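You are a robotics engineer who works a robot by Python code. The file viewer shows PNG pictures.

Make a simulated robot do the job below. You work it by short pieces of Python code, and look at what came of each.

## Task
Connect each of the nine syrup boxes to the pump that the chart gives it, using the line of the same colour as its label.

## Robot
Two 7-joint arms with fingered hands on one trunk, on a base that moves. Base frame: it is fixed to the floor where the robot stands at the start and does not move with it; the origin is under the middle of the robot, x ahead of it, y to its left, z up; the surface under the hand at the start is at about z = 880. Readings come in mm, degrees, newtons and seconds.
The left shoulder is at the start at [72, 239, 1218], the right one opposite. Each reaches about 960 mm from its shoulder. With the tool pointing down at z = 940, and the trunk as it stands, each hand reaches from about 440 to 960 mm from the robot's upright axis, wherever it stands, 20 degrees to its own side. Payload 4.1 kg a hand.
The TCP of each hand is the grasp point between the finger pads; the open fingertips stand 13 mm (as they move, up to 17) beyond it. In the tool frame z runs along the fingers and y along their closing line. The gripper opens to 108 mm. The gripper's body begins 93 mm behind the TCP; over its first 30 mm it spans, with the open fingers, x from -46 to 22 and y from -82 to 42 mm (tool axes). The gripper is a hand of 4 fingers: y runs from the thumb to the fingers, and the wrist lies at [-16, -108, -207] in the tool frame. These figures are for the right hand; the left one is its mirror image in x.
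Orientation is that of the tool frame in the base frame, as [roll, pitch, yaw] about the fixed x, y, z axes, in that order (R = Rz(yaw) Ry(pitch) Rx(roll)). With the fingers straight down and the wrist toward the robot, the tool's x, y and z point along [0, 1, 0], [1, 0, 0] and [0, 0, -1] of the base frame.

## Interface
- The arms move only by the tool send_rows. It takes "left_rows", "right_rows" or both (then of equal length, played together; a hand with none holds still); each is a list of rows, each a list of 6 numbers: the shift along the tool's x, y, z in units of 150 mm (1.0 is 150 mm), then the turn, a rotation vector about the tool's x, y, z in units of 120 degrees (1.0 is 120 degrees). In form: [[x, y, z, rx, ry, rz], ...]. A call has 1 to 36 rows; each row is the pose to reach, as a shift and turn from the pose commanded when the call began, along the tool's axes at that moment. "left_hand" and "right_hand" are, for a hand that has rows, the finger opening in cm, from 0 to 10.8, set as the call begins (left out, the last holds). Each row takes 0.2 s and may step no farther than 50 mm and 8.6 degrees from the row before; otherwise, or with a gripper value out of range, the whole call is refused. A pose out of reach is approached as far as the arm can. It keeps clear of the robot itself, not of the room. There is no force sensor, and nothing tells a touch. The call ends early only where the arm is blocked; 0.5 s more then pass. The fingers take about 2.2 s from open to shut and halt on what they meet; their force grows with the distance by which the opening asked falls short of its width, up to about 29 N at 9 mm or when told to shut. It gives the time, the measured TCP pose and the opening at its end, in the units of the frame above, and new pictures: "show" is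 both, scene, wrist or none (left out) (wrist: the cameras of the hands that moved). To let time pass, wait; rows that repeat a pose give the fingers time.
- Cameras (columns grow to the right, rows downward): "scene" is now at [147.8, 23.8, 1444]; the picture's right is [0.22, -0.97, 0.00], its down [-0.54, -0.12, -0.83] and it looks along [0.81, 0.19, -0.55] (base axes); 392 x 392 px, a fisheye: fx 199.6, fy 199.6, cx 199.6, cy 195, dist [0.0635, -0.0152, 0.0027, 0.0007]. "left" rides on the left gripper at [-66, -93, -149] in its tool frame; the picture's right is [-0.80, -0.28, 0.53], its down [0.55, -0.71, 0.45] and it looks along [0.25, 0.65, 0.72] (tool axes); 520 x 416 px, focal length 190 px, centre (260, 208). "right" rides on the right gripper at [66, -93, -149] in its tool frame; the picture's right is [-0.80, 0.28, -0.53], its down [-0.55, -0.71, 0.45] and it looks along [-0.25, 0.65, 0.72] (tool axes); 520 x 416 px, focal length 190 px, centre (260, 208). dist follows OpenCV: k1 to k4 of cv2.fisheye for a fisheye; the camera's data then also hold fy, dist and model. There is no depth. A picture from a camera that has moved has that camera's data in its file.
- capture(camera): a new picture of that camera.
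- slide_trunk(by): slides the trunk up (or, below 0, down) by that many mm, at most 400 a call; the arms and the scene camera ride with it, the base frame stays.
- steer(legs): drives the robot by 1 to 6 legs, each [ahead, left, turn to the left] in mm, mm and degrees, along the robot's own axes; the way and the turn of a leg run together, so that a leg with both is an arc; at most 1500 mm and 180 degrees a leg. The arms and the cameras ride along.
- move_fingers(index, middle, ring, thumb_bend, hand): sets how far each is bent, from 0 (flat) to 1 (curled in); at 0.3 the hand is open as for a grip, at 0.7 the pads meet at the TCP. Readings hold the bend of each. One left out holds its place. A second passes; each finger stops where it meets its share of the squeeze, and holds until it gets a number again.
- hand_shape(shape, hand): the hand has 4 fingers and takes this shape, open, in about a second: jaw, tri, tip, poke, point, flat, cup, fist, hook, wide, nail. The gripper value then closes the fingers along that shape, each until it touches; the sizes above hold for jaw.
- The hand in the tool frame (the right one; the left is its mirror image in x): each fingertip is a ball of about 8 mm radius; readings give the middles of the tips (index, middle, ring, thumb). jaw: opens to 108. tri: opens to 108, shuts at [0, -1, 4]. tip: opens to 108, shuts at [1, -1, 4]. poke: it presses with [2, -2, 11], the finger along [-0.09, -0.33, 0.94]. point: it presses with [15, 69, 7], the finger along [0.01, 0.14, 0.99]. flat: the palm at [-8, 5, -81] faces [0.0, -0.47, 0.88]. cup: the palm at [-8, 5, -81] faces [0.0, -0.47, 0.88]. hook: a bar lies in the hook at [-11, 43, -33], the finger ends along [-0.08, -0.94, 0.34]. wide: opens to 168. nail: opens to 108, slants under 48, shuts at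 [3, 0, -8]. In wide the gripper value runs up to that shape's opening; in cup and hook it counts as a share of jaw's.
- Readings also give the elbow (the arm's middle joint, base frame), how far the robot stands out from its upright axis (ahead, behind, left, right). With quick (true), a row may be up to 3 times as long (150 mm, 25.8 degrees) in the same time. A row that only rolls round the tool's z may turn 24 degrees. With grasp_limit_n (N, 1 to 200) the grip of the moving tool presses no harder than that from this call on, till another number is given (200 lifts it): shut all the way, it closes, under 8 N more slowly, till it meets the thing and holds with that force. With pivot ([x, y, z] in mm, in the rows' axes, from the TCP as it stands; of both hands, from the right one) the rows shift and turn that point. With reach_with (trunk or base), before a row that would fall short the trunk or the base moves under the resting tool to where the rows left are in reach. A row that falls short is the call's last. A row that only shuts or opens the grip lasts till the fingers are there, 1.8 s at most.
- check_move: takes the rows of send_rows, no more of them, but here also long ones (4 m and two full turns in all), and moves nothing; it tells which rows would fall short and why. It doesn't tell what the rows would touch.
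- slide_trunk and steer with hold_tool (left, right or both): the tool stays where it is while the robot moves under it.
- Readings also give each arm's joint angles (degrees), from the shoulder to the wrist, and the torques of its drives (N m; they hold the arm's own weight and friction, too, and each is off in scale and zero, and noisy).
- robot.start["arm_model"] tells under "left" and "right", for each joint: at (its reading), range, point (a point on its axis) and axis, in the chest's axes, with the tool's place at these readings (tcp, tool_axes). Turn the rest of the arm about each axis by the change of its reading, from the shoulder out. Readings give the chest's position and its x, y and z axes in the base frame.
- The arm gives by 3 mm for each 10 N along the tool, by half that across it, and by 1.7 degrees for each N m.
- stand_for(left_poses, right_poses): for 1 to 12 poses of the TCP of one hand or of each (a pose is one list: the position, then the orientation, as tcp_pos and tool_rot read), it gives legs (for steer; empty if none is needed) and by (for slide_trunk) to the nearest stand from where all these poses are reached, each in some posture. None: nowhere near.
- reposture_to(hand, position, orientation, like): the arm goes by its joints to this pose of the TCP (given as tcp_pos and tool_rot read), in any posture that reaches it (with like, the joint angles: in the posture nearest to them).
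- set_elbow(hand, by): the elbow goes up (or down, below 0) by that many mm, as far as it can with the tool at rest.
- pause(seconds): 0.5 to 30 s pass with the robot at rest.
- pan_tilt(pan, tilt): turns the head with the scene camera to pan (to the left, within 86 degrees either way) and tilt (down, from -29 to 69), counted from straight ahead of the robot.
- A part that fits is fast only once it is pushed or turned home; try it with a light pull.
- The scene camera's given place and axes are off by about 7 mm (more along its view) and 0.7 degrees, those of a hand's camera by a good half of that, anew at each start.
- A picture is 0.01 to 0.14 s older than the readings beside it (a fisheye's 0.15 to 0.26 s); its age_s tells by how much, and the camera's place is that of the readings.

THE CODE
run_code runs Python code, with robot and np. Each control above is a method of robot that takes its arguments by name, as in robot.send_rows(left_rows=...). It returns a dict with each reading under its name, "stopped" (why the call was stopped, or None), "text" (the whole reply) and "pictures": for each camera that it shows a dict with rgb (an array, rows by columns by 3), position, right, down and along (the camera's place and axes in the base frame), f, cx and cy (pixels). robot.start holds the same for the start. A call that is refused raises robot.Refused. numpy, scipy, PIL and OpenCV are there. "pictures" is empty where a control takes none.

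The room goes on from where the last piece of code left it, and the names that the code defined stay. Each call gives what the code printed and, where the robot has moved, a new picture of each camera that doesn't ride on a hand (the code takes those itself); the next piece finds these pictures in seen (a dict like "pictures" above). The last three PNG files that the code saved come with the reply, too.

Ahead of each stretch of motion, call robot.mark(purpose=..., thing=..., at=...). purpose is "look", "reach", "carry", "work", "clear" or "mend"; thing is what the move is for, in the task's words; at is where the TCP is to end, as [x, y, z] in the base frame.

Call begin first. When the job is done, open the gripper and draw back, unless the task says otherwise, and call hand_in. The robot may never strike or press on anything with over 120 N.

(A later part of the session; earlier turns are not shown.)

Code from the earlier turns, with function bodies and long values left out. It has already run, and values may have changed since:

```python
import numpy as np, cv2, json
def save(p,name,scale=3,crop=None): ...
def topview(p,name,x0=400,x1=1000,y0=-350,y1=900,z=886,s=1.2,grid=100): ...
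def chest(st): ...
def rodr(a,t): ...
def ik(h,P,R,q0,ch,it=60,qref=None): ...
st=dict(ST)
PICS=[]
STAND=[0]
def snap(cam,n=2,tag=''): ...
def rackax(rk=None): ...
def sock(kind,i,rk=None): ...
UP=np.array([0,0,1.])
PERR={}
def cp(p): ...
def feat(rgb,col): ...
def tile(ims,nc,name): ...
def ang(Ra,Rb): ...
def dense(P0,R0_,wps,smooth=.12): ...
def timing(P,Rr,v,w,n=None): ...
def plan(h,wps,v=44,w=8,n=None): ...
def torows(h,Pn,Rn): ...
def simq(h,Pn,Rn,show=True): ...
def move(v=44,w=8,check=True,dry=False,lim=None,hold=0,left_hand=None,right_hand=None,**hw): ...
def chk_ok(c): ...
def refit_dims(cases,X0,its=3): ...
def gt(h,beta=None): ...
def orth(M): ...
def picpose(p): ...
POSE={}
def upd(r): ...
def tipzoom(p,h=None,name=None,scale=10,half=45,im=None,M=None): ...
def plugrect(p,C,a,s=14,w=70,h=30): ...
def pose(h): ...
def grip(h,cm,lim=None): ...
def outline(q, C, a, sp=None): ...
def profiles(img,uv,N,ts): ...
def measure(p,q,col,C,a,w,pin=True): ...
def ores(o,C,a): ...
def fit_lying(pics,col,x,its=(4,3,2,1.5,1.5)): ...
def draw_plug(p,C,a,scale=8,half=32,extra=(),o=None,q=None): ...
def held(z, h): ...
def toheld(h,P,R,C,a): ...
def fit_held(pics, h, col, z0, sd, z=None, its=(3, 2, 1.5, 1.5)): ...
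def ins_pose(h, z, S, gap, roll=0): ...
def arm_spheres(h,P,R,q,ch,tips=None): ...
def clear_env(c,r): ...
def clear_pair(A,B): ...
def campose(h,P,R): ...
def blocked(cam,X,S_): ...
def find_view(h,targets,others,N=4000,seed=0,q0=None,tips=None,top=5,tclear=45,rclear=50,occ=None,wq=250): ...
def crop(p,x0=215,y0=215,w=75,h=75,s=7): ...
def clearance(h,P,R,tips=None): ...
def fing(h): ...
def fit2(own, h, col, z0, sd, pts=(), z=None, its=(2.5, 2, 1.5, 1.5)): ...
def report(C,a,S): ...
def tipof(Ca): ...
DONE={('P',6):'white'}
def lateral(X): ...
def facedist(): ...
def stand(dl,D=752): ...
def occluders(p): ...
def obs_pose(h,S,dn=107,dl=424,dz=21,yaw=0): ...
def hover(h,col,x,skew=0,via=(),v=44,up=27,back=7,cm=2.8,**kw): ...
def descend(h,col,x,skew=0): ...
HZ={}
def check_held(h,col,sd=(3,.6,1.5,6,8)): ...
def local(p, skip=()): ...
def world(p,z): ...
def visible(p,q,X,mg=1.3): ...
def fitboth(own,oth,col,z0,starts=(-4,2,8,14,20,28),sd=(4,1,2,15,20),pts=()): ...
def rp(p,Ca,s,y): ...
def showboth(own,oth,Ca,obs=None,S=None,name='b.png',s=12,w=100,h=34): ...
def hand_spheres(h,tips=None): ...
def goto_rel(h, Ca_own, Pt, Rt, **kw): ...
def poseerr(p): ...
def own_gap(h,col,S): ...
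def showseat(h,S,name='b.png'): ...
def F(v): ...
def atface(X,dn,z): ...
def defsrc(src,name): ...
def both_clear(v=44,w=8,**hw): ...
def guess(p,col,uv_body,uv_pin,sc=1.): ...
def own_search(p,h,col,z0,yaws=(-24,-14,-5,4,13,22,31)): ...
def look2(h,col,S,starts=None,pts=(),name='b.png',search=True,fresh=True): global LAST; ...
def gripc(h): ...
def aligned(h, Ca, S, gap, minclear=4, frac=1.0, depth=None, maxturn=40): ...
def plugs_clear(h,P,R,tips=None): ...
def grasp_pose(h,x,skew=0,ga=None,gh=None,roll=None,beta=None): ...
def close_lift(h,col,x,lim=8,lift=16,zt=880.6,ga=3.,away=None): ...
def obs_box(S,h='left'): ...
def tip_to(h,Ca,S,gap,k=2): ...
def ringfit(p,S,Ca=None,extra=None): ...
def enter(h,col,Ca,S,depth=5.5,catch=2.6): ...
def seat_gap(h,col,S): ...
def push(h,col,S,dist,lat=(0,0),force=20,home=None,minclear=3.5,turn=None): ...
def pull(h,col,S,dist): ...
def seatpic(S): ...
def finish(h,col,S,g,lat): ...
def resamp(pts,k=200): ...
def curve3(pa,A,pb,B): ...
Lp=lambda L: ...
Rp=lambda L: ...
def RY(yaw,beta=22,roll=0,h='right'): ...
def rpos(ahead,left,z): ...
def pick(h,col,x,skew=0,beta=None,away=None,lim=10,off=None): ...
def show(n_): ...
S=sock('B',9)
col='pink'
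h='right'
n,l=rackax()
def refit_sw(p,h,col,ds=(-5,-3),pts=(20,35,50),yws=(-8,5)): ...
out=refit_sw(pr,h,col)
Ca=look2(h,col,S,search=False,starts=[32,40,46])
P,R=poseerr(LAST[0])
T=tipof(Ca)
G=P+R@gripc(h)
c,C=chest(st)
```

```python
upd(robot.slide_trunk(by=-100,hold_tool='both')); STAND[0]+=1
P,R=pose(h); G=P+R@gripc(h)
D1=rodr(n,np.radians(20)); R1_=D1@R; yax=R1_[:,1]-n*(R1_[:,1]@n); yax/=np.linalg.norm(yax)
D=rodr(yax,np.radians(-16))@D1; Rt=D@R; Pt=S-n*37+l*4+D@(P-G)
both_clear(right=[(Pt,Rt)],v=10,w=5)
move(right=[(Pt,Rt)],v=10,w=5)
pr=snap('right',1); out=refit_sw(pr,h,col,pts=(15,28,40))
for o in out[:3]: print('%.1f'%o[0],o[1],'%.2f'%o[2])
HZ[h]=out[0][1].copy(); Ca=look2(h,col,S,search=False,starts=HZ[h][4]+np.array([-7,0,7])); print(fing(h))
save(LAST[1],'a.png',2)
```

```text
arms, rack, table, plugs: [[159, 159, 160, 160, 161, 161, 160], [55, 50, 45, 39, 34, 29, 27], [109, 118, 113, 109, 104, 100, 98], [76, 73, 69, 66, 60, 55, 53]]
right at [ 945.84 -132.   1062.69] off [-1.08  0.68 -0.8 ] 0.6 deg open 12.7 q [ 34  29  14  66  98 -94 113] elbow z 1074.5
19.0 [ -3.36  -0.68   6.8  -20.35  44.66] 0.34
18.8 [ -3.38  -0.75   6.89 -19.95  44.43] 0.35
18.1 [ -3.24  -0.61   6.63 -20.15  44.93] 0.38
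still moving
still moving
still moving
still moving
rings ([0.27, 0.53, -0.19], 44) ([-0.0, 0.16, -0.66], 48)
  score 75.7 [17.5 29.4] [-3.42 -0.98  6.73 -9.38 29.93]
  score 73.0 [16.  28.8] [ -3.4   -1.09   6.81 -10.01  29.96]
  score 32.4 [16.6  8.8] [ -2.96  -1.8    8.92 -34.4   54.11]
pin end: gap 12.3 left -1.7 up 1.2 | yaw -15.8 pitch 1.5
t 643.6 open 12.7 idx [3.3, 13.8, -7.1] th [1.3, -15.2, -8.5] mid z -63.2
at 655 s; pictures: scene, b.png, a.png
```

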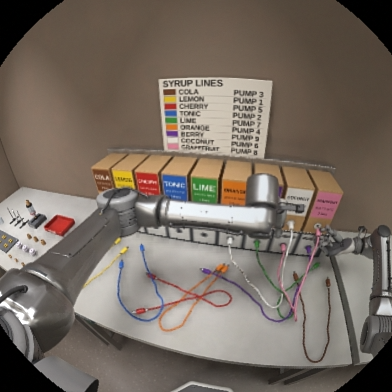

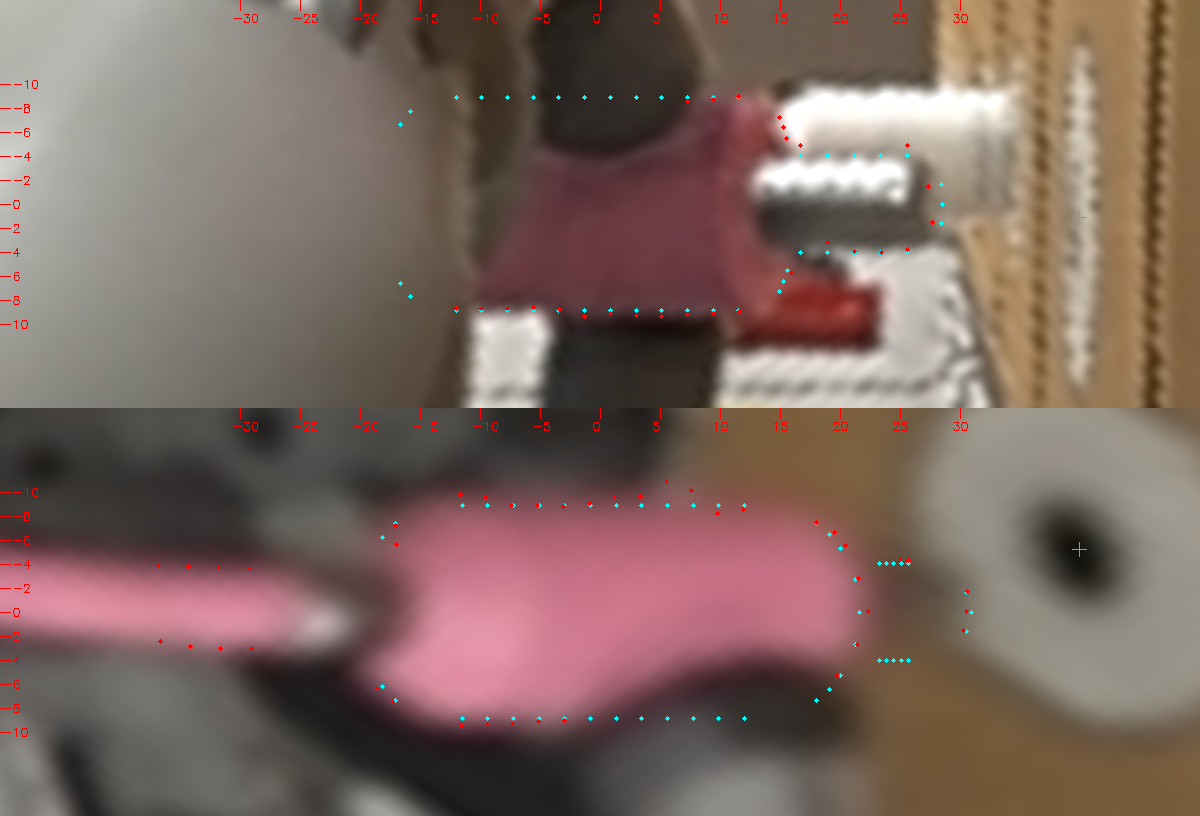

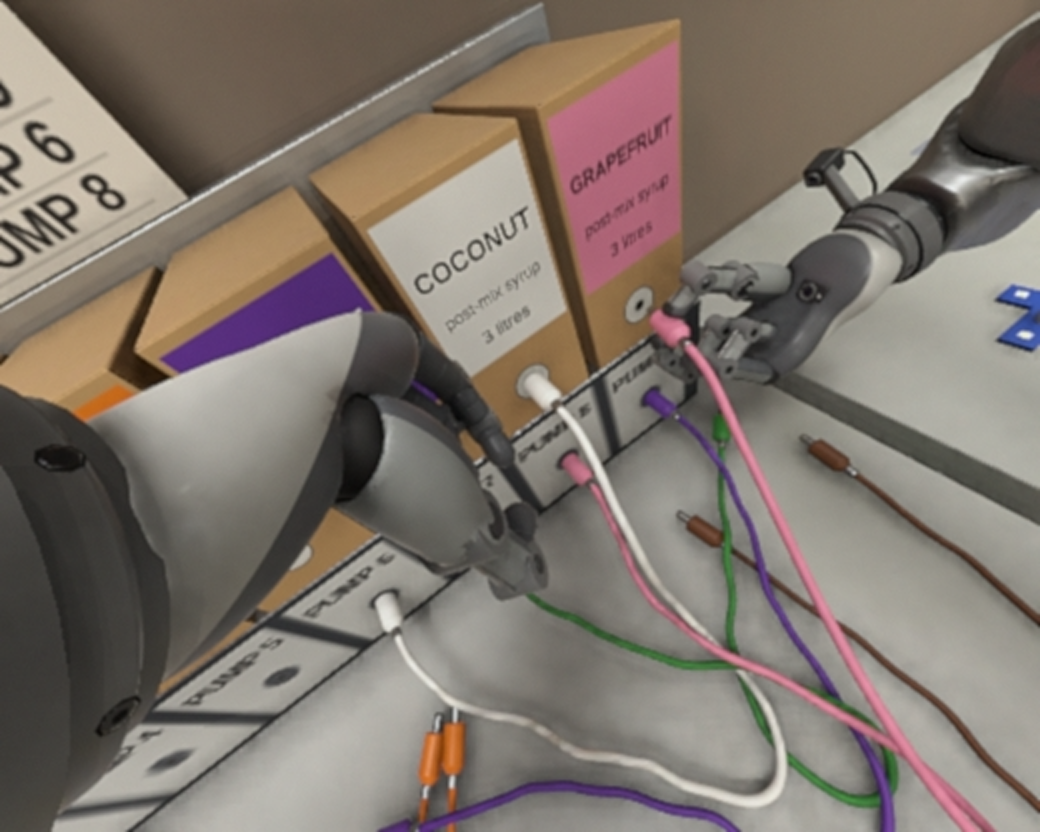

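```python
POSE[h]=poseerr(LAST[0]); Pt,Rt=aligned(h,Ca,S,gap=4,frac=.4,depth=5.5,minclear=4)
move(right=[(Pt,Rt)],v=6,w=4)
Ca=look2(h,col,S,search=False,starts=HZ[h][4]+np.array([-6,-2,3])); print(fing(h))
```

```text
left tipped by 0.0, clearance 9.9
right at [ 954.29 -132.81 1060.82] off [ 1.1  -0.49 -0.49] 0.4 deg open 11.8 q [  41   31   12   52   98 -101  105] elbow z 1113.6
still moving
still moving
still moving
still moving
still moving
rings ([1.86, -1.96, 1.27], 14) ([-0.13, 0.12, -0.66], 42)
  score 75.8 [11.  33.1] [ -5.76   0.37   5.06 -10.89  24.62]
  score 74.1 [11.8 31.8] [ -5.3    0.41   5.6  -11.7   23.32]
  score 74.1 [11.8 31.8] [ -5.32   0.41   5.57 -11.64  23.46]
pin end: gap 4.9 left 3.2 up 2.8 | yaw -5.4 pitch 4.8
t 656.9 open 11.8 idx [2.3, 13.3, -7.3] th [1.3, -15.2, -8.5] mid z -63.2
at 667 s; pictures: scene, b.png
```

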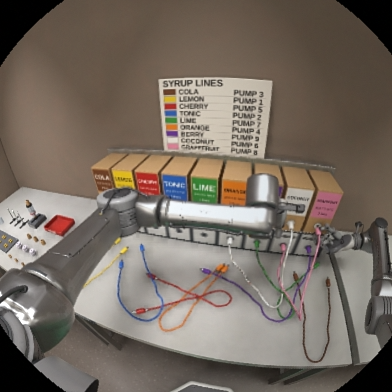

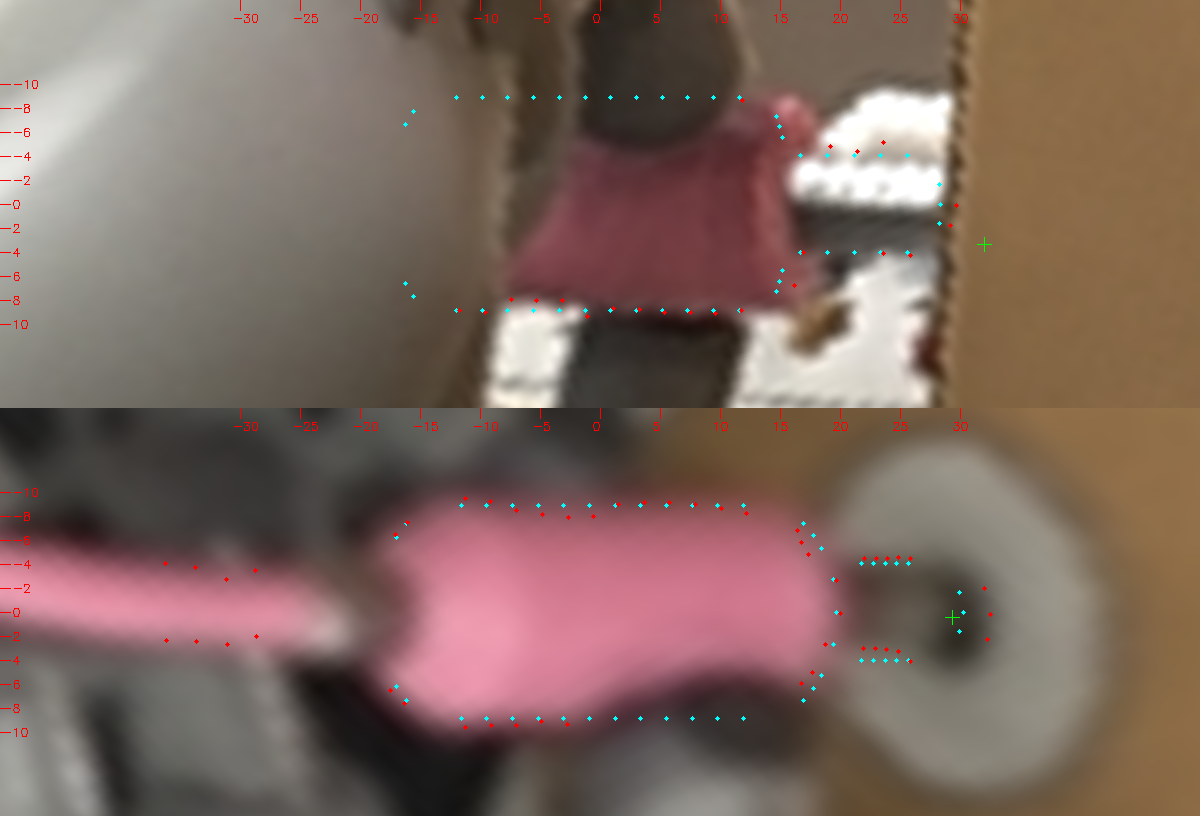

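```python
own=[p for p in PICS if p['cam']=='right' and p['id'] in PERR][-14:]
for p in own: print(p['id'],p['tag'],np.round(PERR[p['id']],2),list(p.get('det',{}).keys()))
```

```text
187 own pink [-0.35 -0.05  0.2   0.02  0.08  0.05] [('P', 8), ('B', 8), ('B', 9)]
190 own pink [-1.22 -0.77  0.31  0.06 -0.01  0.04] [('P', 8), ('B', 8), ('B', 9)]
193 own pink [-0.42 -0.18 -0.08  0.01 -0.02 -0.01] [('B', 8)]
205  [-0.08 -1.28  0.51 -0.09 -0.09 -0.  ] [('B', 8), ('B', 9)]
206 over white [-0.72 -1.08 -0.24  0.01 -0.05  0.04] [('B', 8), ('B', 9)]
217 own white [-0.25  0.52  0.29 -0.04  0.   -0.02] [('B', 7), ('B', 8), ('B', 9)]
235 own white [-0.32 -0.01  0.02 -0.01 -0.05  0.02] [('B', 8), ('B', 9)]
247 own white [ 0.72 -0.68  0.    0.    0.    0.  ] []
250 own white [0.07 0.32 0.   0.   0.   0.  ] []
255 own white [-0.21 -0.23 -0.24  0.02 -0.02  0.  ] [('B', 9)]
258 own white [ 0.54 -0.62  0.    0.    0.    0.  ] []
360 own pink [ 0.5  -0.07  0.12  0.02  0.03  0.  ] [('B', 9)]
376 own pink [-0.25 -0.49  0.    0.    0.    0.  ] []
391 own pink [-1.68  1.77  0.    0.    0.    0.  ] []
at 667 s; pictures: none, as the robot has not moved
```

```python
def look3(h,col,S,starts,z0=None,e_own=None,fresh=True,name='b.png',pts=()):
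    # as look2, for when the hand's own camera can't see the socket
    global LAST
    o='left' if h=='right' else 'right'
    if fresh: pa=snap(h,1,'own '+col); pb=snap(o,1,'side '+col); local(pb)
    else: pa,pb=LAST
    PERR[pa['id']]=np.zeros(6) if e_own is None else np.array(e_own,float)
    z0=HZ[h].copy() if z0 is None else np.array(z0,float)
    c_,a_=held(z0,h); Pq,Rq=picpose(pa); Cq=(Pq+Rq@c_,Rq@a_); pb['occ']=occluders(pa); print('ring',ringfit(pb,S,Cq))
    Ca,obs=fitboth(pa,pb,col,z0,starts=starts,pts=pts); report(*Ca,S); showboth(pa,pb,Ca,obs,S,name); LAST=(pa,pb); return Ca
Ca=look3(h,col,S,[20,25,29],z0=[-3.4,-.8,6.6,-10,26],e_own=[-.1,-.3,0,0,0,0])
```

```text
ring ([-0.16, 0.11, -0.67], 42)
  score 86.9 [15.8 35.6] [-4.4  -0.5   6.11 -9.69 24.48]
  score 86.4 [15.7 35.4] [-4.33 -0.51  6.15 -9.62 24.58]
  score 84.8 [15.9 34.5] [-4.41 -0.52  6.1  -9.71 24.46]
pin end: gap 3.7 left 2.0 up 0.4 | yaw -4.8 pitch 3.9
at 673 s; pictures: b.png
```

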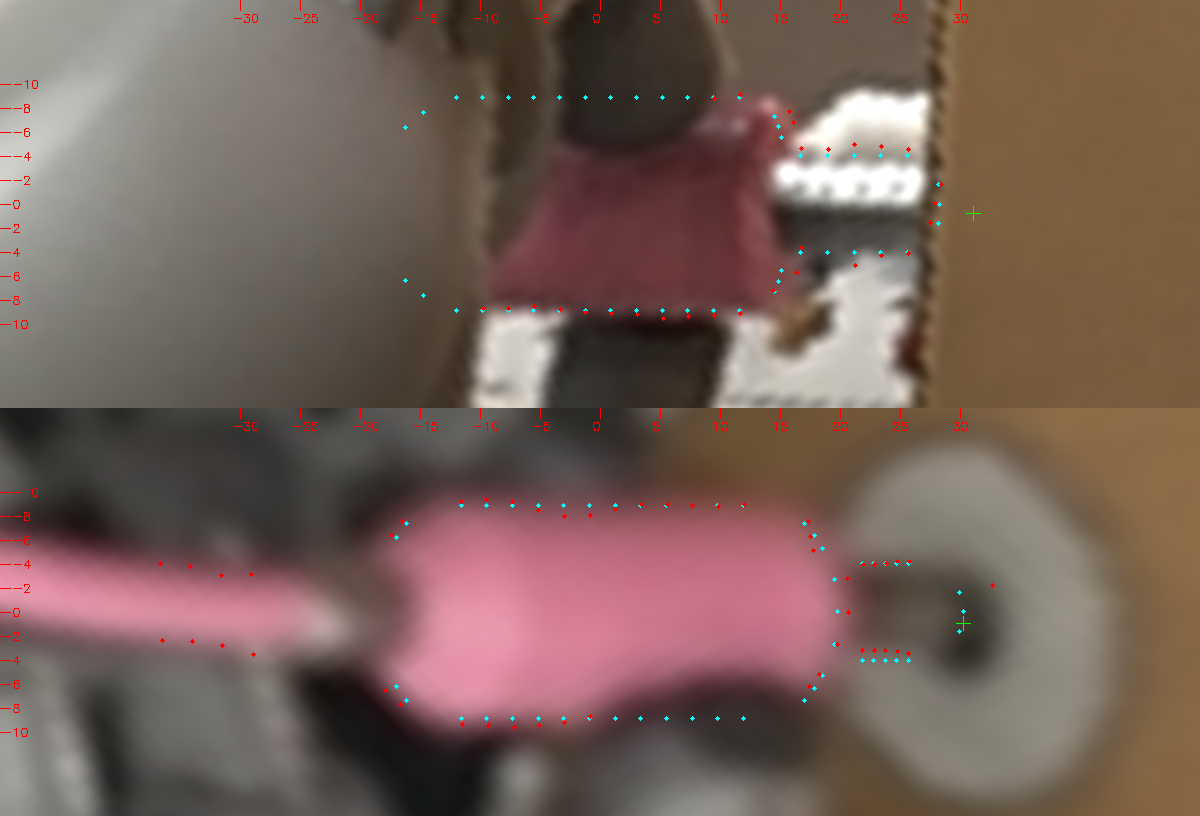

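```python
_ringfit=ringfit
def ringfit(p,S,Ca=None,extra=None):
    n,l=rackax(); d=S-p['position']
    if (d@n)/np.linalg.norm(d)<.045: return None
    return _ringfit(p,S,Ca,extra)
robot.mark(purpose='work',thing='grapefruit (pink) plug into the grapefruit box',at=F(S-n*14))
g,Ca,lat=enter(h,col,Ca,S)
save(seatpic(S),'a.png',1)
```

```text
hand off [-2.61 -0.42 -0.02] t 675.1 open 11.8 idx [2.8, 14.0, -6.9] th [1.1, -14.7, -9.4] mid z -63.2
rings None ([-0.41, 0.18, -0.74], 39)
  score 71.4 [15.4 28.6] [-3.82  0.82  5.99 -8.56 25.24]
  score 71.4 [15.4 28.6] [-3.81  0.82  5.99 -8.57 25.21]
  score 71.4 [15.4 28.6] [-3.81  0.82  5.99 -8.57 25.22]
pin end: gap -3.2 left -1.4 up -0.0 | yaw -5.0 pitch 2.5
body to face 11.1 (free 8.9); grip left 0.9 up -1.2
at 675 s; pictures: scene, b.png, a.png
```

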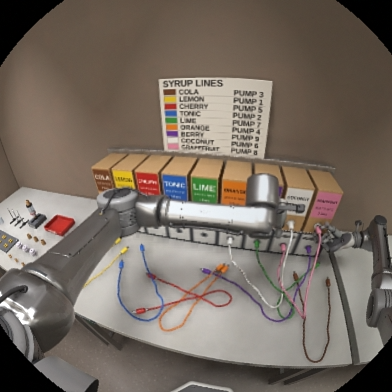

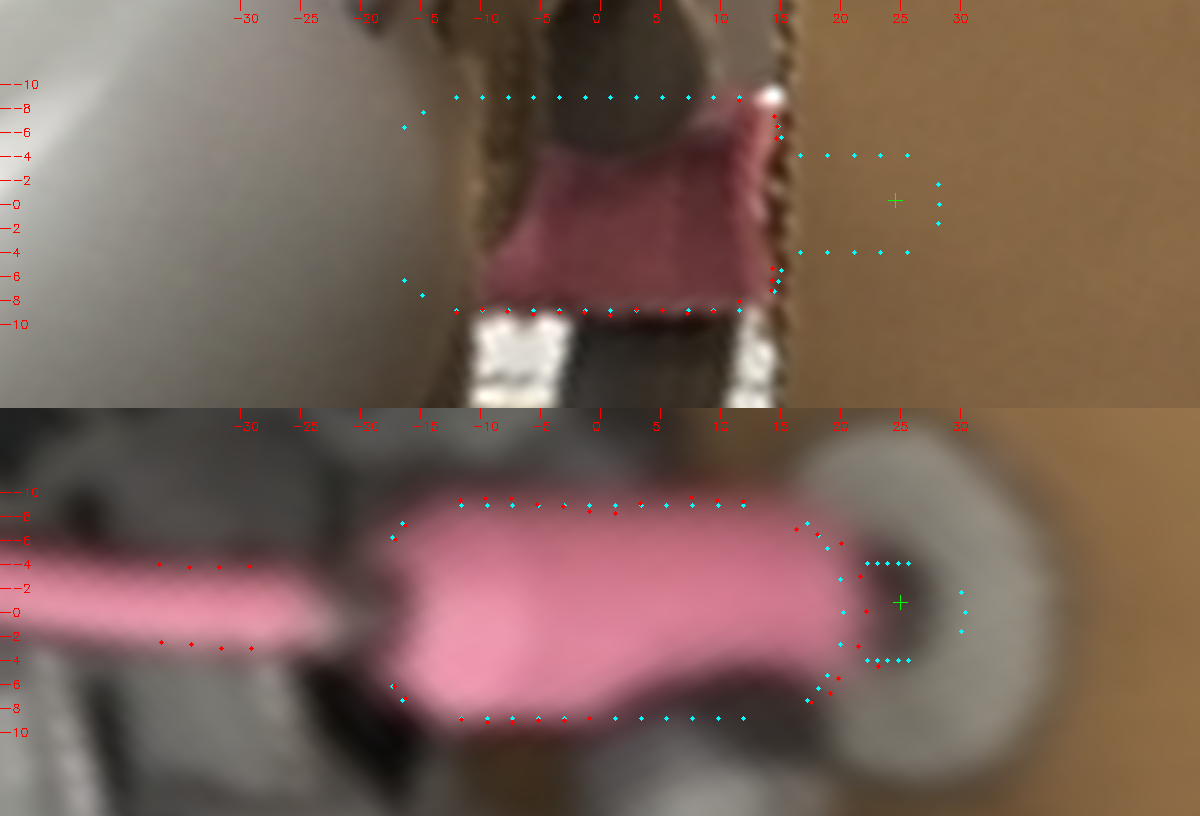

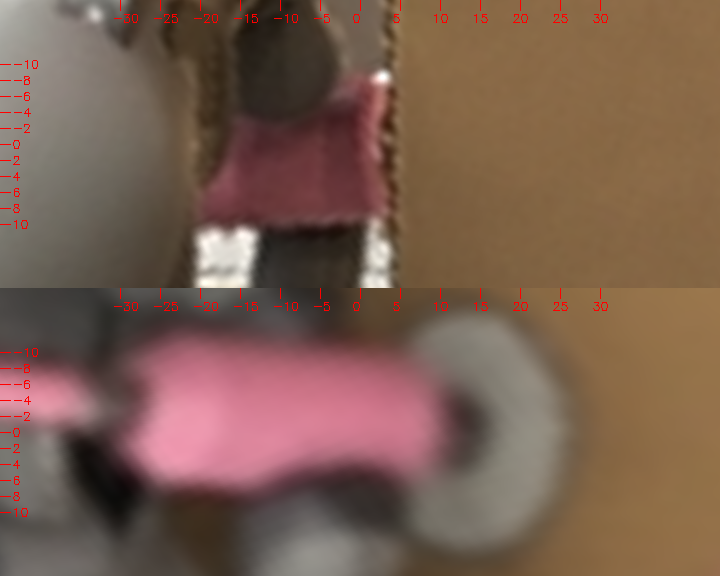

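```python
P,R=pose(h); print(clearance(h,P+n*g,R))
g,short=push(h,col,S,g+4.5,tuple(np.clip(lat,-1.5,1.5)),force=18,home=g+.3,minclear=1.2)
save(seatpic(S),'a.png',1)
```

```text
(np.float64(0.9), np.float64(97.1))
rings None ([-0.15, -0.19, -0.71], 21)
  score 63.0 [ 7.9 28.1] [-5.48  0.    8.33 -3.95 13.41]
pin end: gap -14.3 left -1.3 up 0.1 | yaw -0.8 pitch 1.7
pushed (back 8.5, turn 1.8): body to face 0.1 arm short 3.9 clear 1.0 t 676.9 open 12.3 idx [2.6, 14.4, -6.0] th [2.5, -14.0, -10.4] mid z -63.3
at 677 s; pictures: scene, s.png, a.png
```

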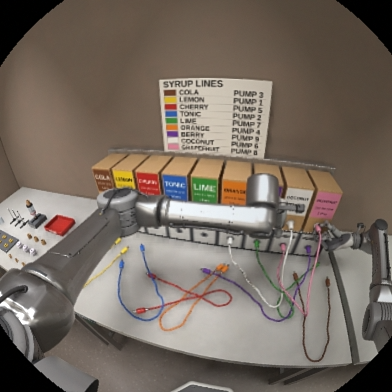

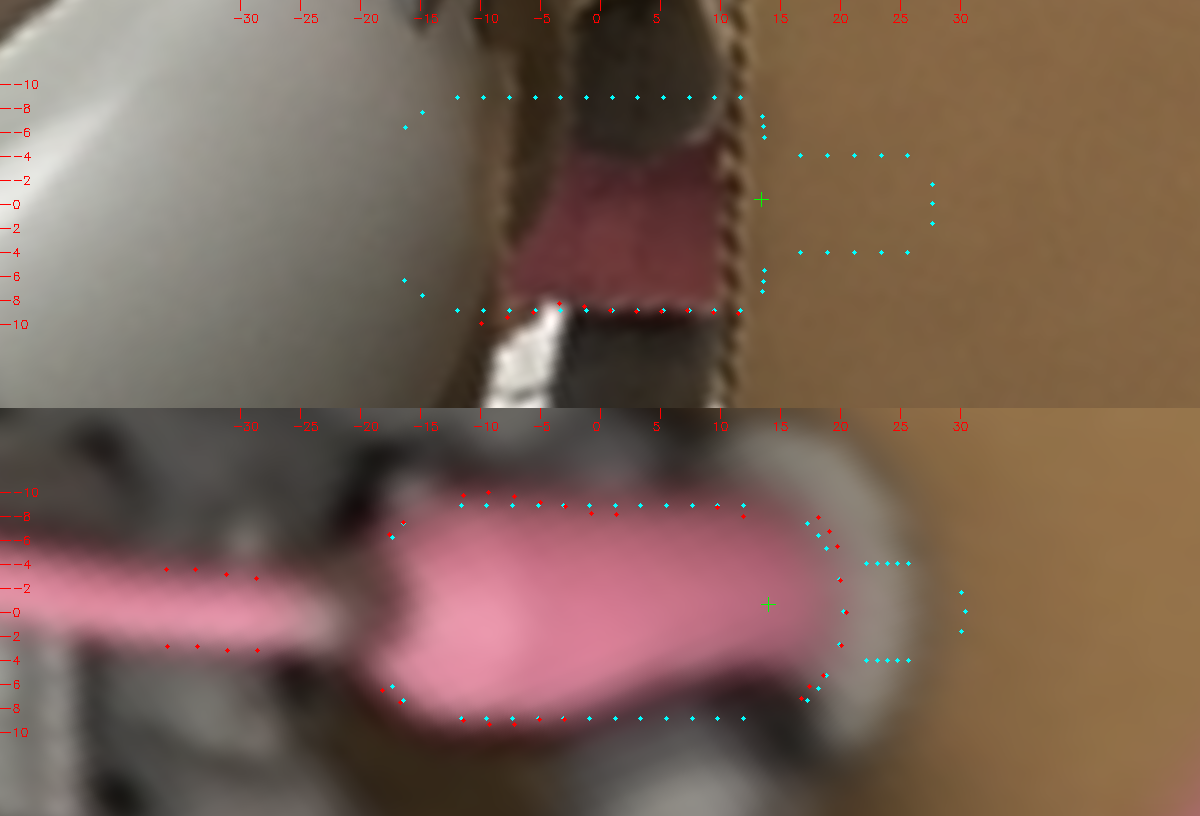

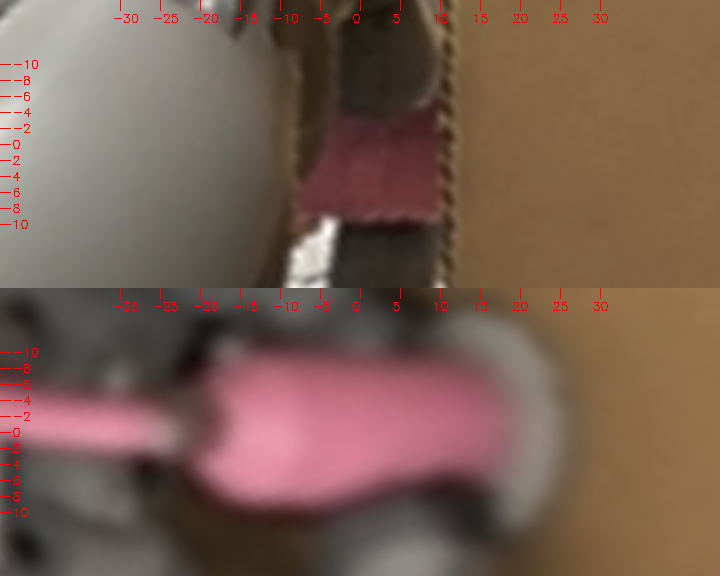

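```python
g=pull(h,col,S,short+3.8); save(seatpic(S),'a.png',1); print(fing(h))
```

```text
rings None ([-0.08, 0.08, -0.58], 24)
  score 61.7 [ 9.9 26. ] [-3.79  0.41  7.52 -4.78 13.5 ]
pin end: gap -14.1 left -1.0 up 1.2 | yaw -1.4 pitch 2.6
pulled: body to face 0.2 hand moved -1.6
t 677.8 open 12.2 idx [2.5, 13.2, -6.2] th [2.5, -14.0, -10.4] mid z -63.3
at 678 s; pictures: scene, s.png, a.png
```

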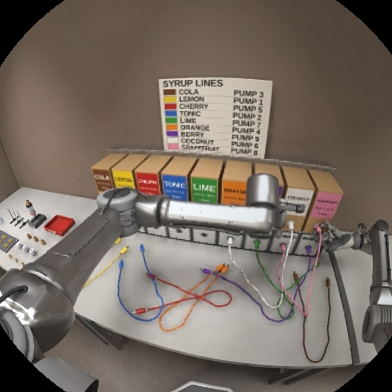

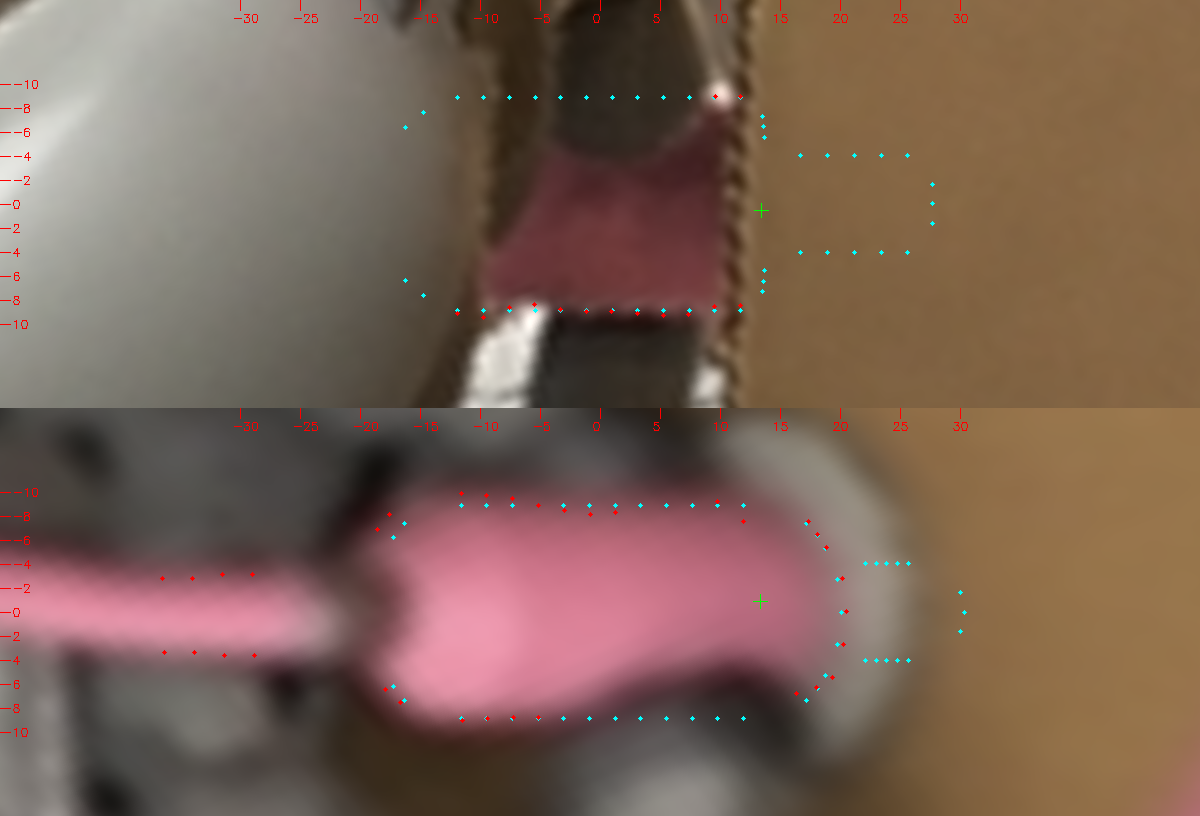

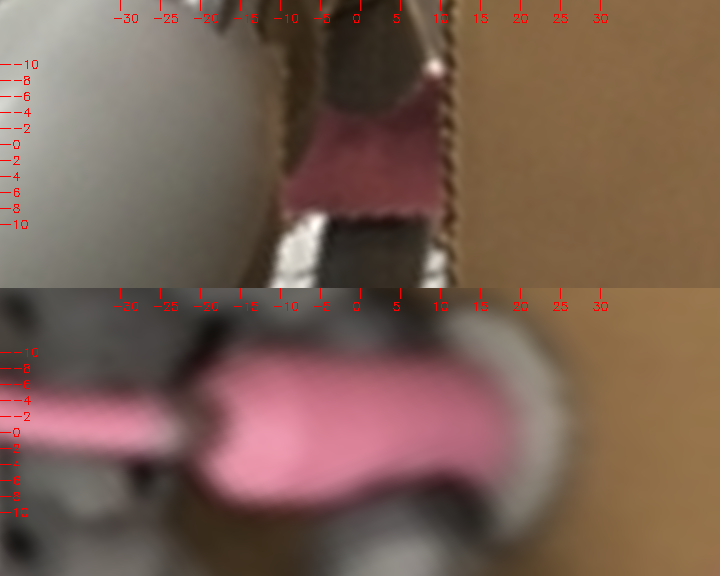

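```python
DONE[('B',9)]='pink'
P,R=pose(h); u=R@gt(h)[1]; u=u-n*(u@n); u/=np.linalg.norm(u)
robot.mark(purpose='clear',thing='grapefruit (pink) plug',at=F(P-n*70+u*45+UP*40))
grip(h,2.7)
move(right=[(P-n*6+u*16,R),(P-n*30+u*42+UP*8,R)],v=14)
pl=snap('left',2); pr=snap('right',2); ps=snap('scene',2)
save(pl,'a.png',2); save(crop(pl,270,190,250,226,6),'b.png',1); save(pr,'c.png',2)
```

```text
right opening 28.2 tips [[1.2, 21.7, -7.5], [-9.7, -4.6, -52.3], [-27.3, -7.0, -59.8], [0.1, -21.1, -8.8]] t 679.3
right at [ 949.01 -176.68 1053.83] off [ 0.98 -0.84  1.33] 0.2 deg open 28.4 q [ 34  32  16  61  99 -96 112] elbow z 1085.9
at 681 s; pictures: scene, a.png, b.png, c.png
```

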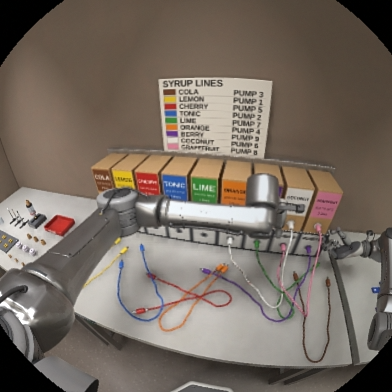

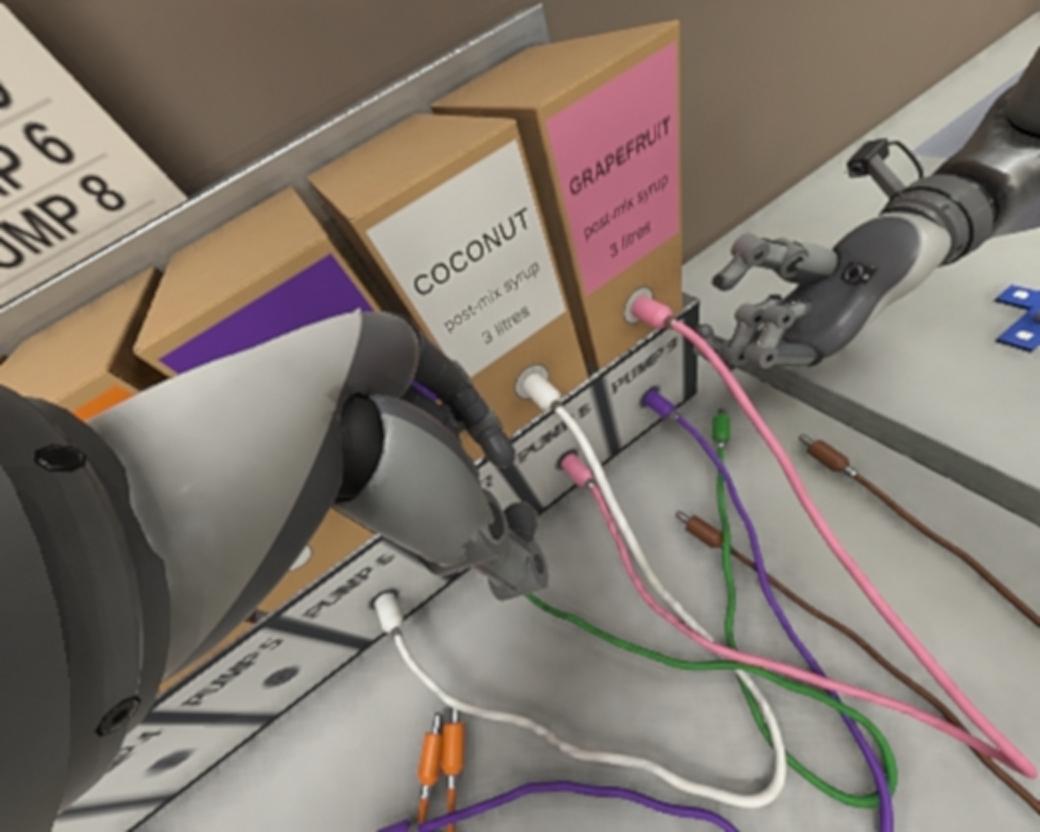

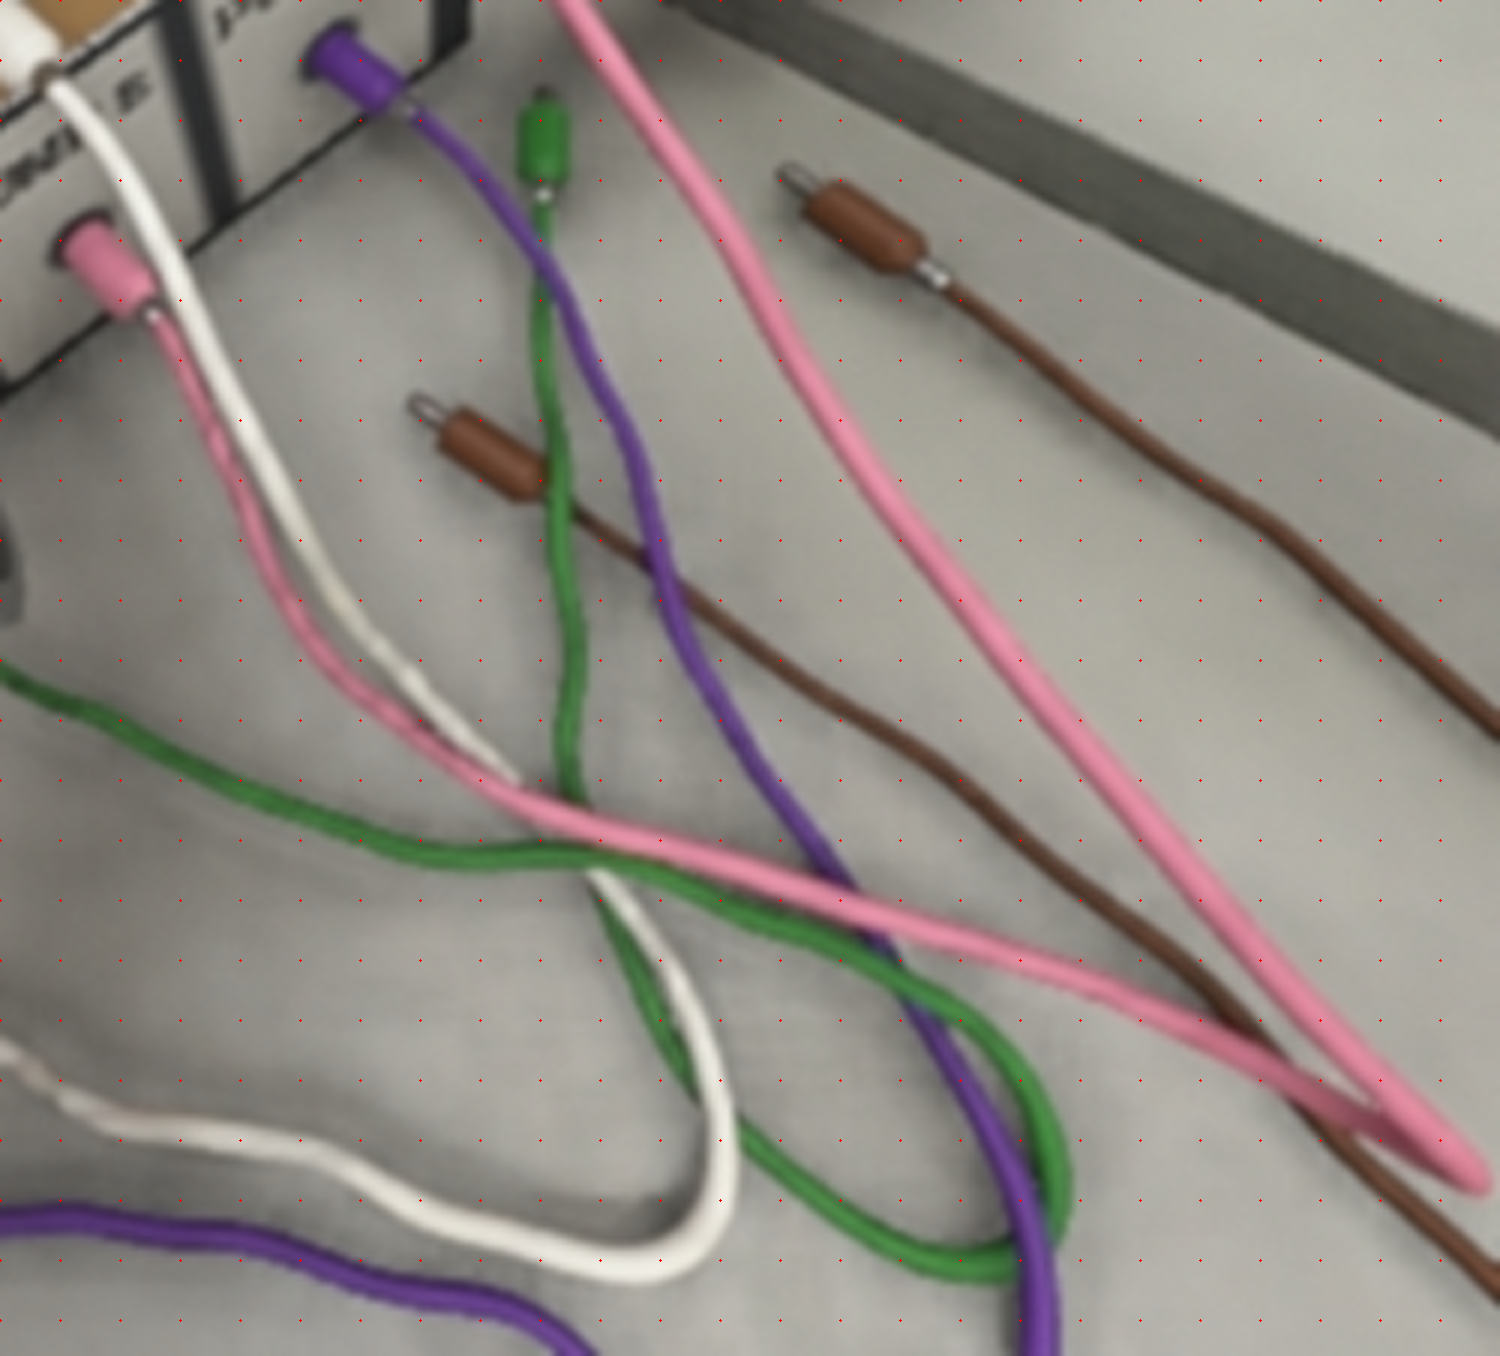

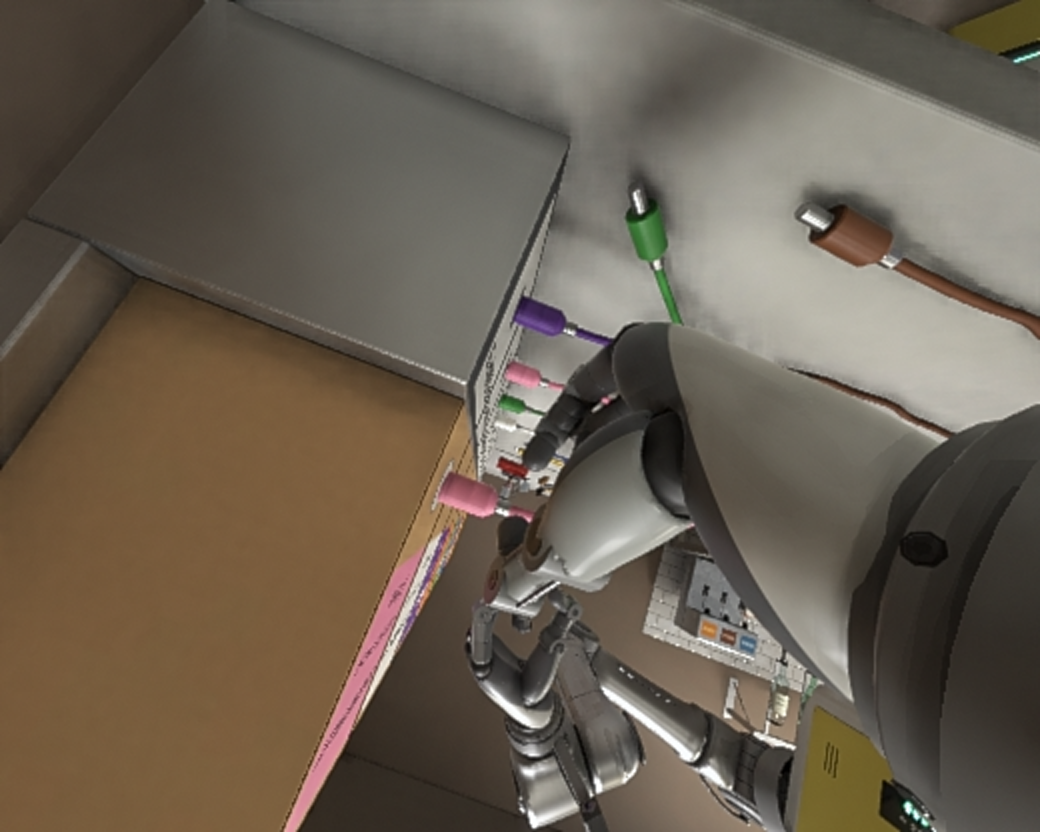

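```python
cands=[p for p in PICS if p['cam']=='left'][-40:]
pk=[p for p in PICS if p['cam']=='left' and abs(p['st']['left_tcp_pos'][1]-103)<8][-1]
print(pk['id'], pk['st']['left_tcp_pos'])
topview(cp(pk),'a.png',x0=680,x1=900,y0=120,y1=340,z=886,s=5,grid=20)
x=guess(pk,'purple',(463,686),(445,694),2.)
xo1=guess(pk,'orange',(492,625),(494,600),2.); xo2=guess(pk,'orange',(513,617),(513,592),2.)
S=sock('B',7); col='purple'; h='right'; c,C=chest(st); dl=lateral(S)[0]+300; print(dl)
for dz in (0,100):
  for sk in (0,-20):
    Pg,Rg=grasp_pose(h,x,sk); q,e,er,pts=ik(h,Pg,Rg,[30,30,-10,90,30,-70,60],(c+l*dl+UP*dz,C)); print(dz,sk,np.round(q),round(e),np.round(pts[3]))
  Pi,Ri=ins_pose(h,np.array([2.8,-.5,8.6,0,0]),S,-14,90); q,e,er,pts=ik(h,Pi,Ri,st['right_joint angles'],(c+l*dl+UP*dz,C)); print(dz,'ins',np.round(q),round(e),np.round(pts[3]),plugs_clear(h,Pi,Ri))
```

```text
347 [784.3, 103.8, 1120.3]
purple [784.83 244.45  82.34] rms 0.33 lateral [105. 600.] face 147
orange [819.6  201.16 -32.24] rms 0.46 lateral [ 58. 629.] face 118
orange [818.89 181.71 -23.89] rms 0.82 lateral [ 38. 625.] face 121
222.05212750638356
0 0 [ 11.  23. -33. 108.   8. -59.  71.] 0 [392. -62. 978.]
0 -20 [  9.  14. -33. 106. -14. -68.  87.] 0 [367.  -5. 957.]
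0 ins [ 29.  41.  -7.  91.  81. -72. 139.] 0 [ 507. -149. 1092.] {'B8': 19.3}
100 0 [  9.  18. -34.  93.   4. -44.  68.] 0 [ 369.  -37. 1063.]
100 -20 [  6.  11. -34.  90. -20. -52.  92.] 0 [ 345.    7. 1050.]
100 ins [ 26.  33.  -5.  80.  76. -71. 126.] 0 [ 495. -110. 1153.] {'B8': 19.3}
at 681 s; pictures: a.png
```

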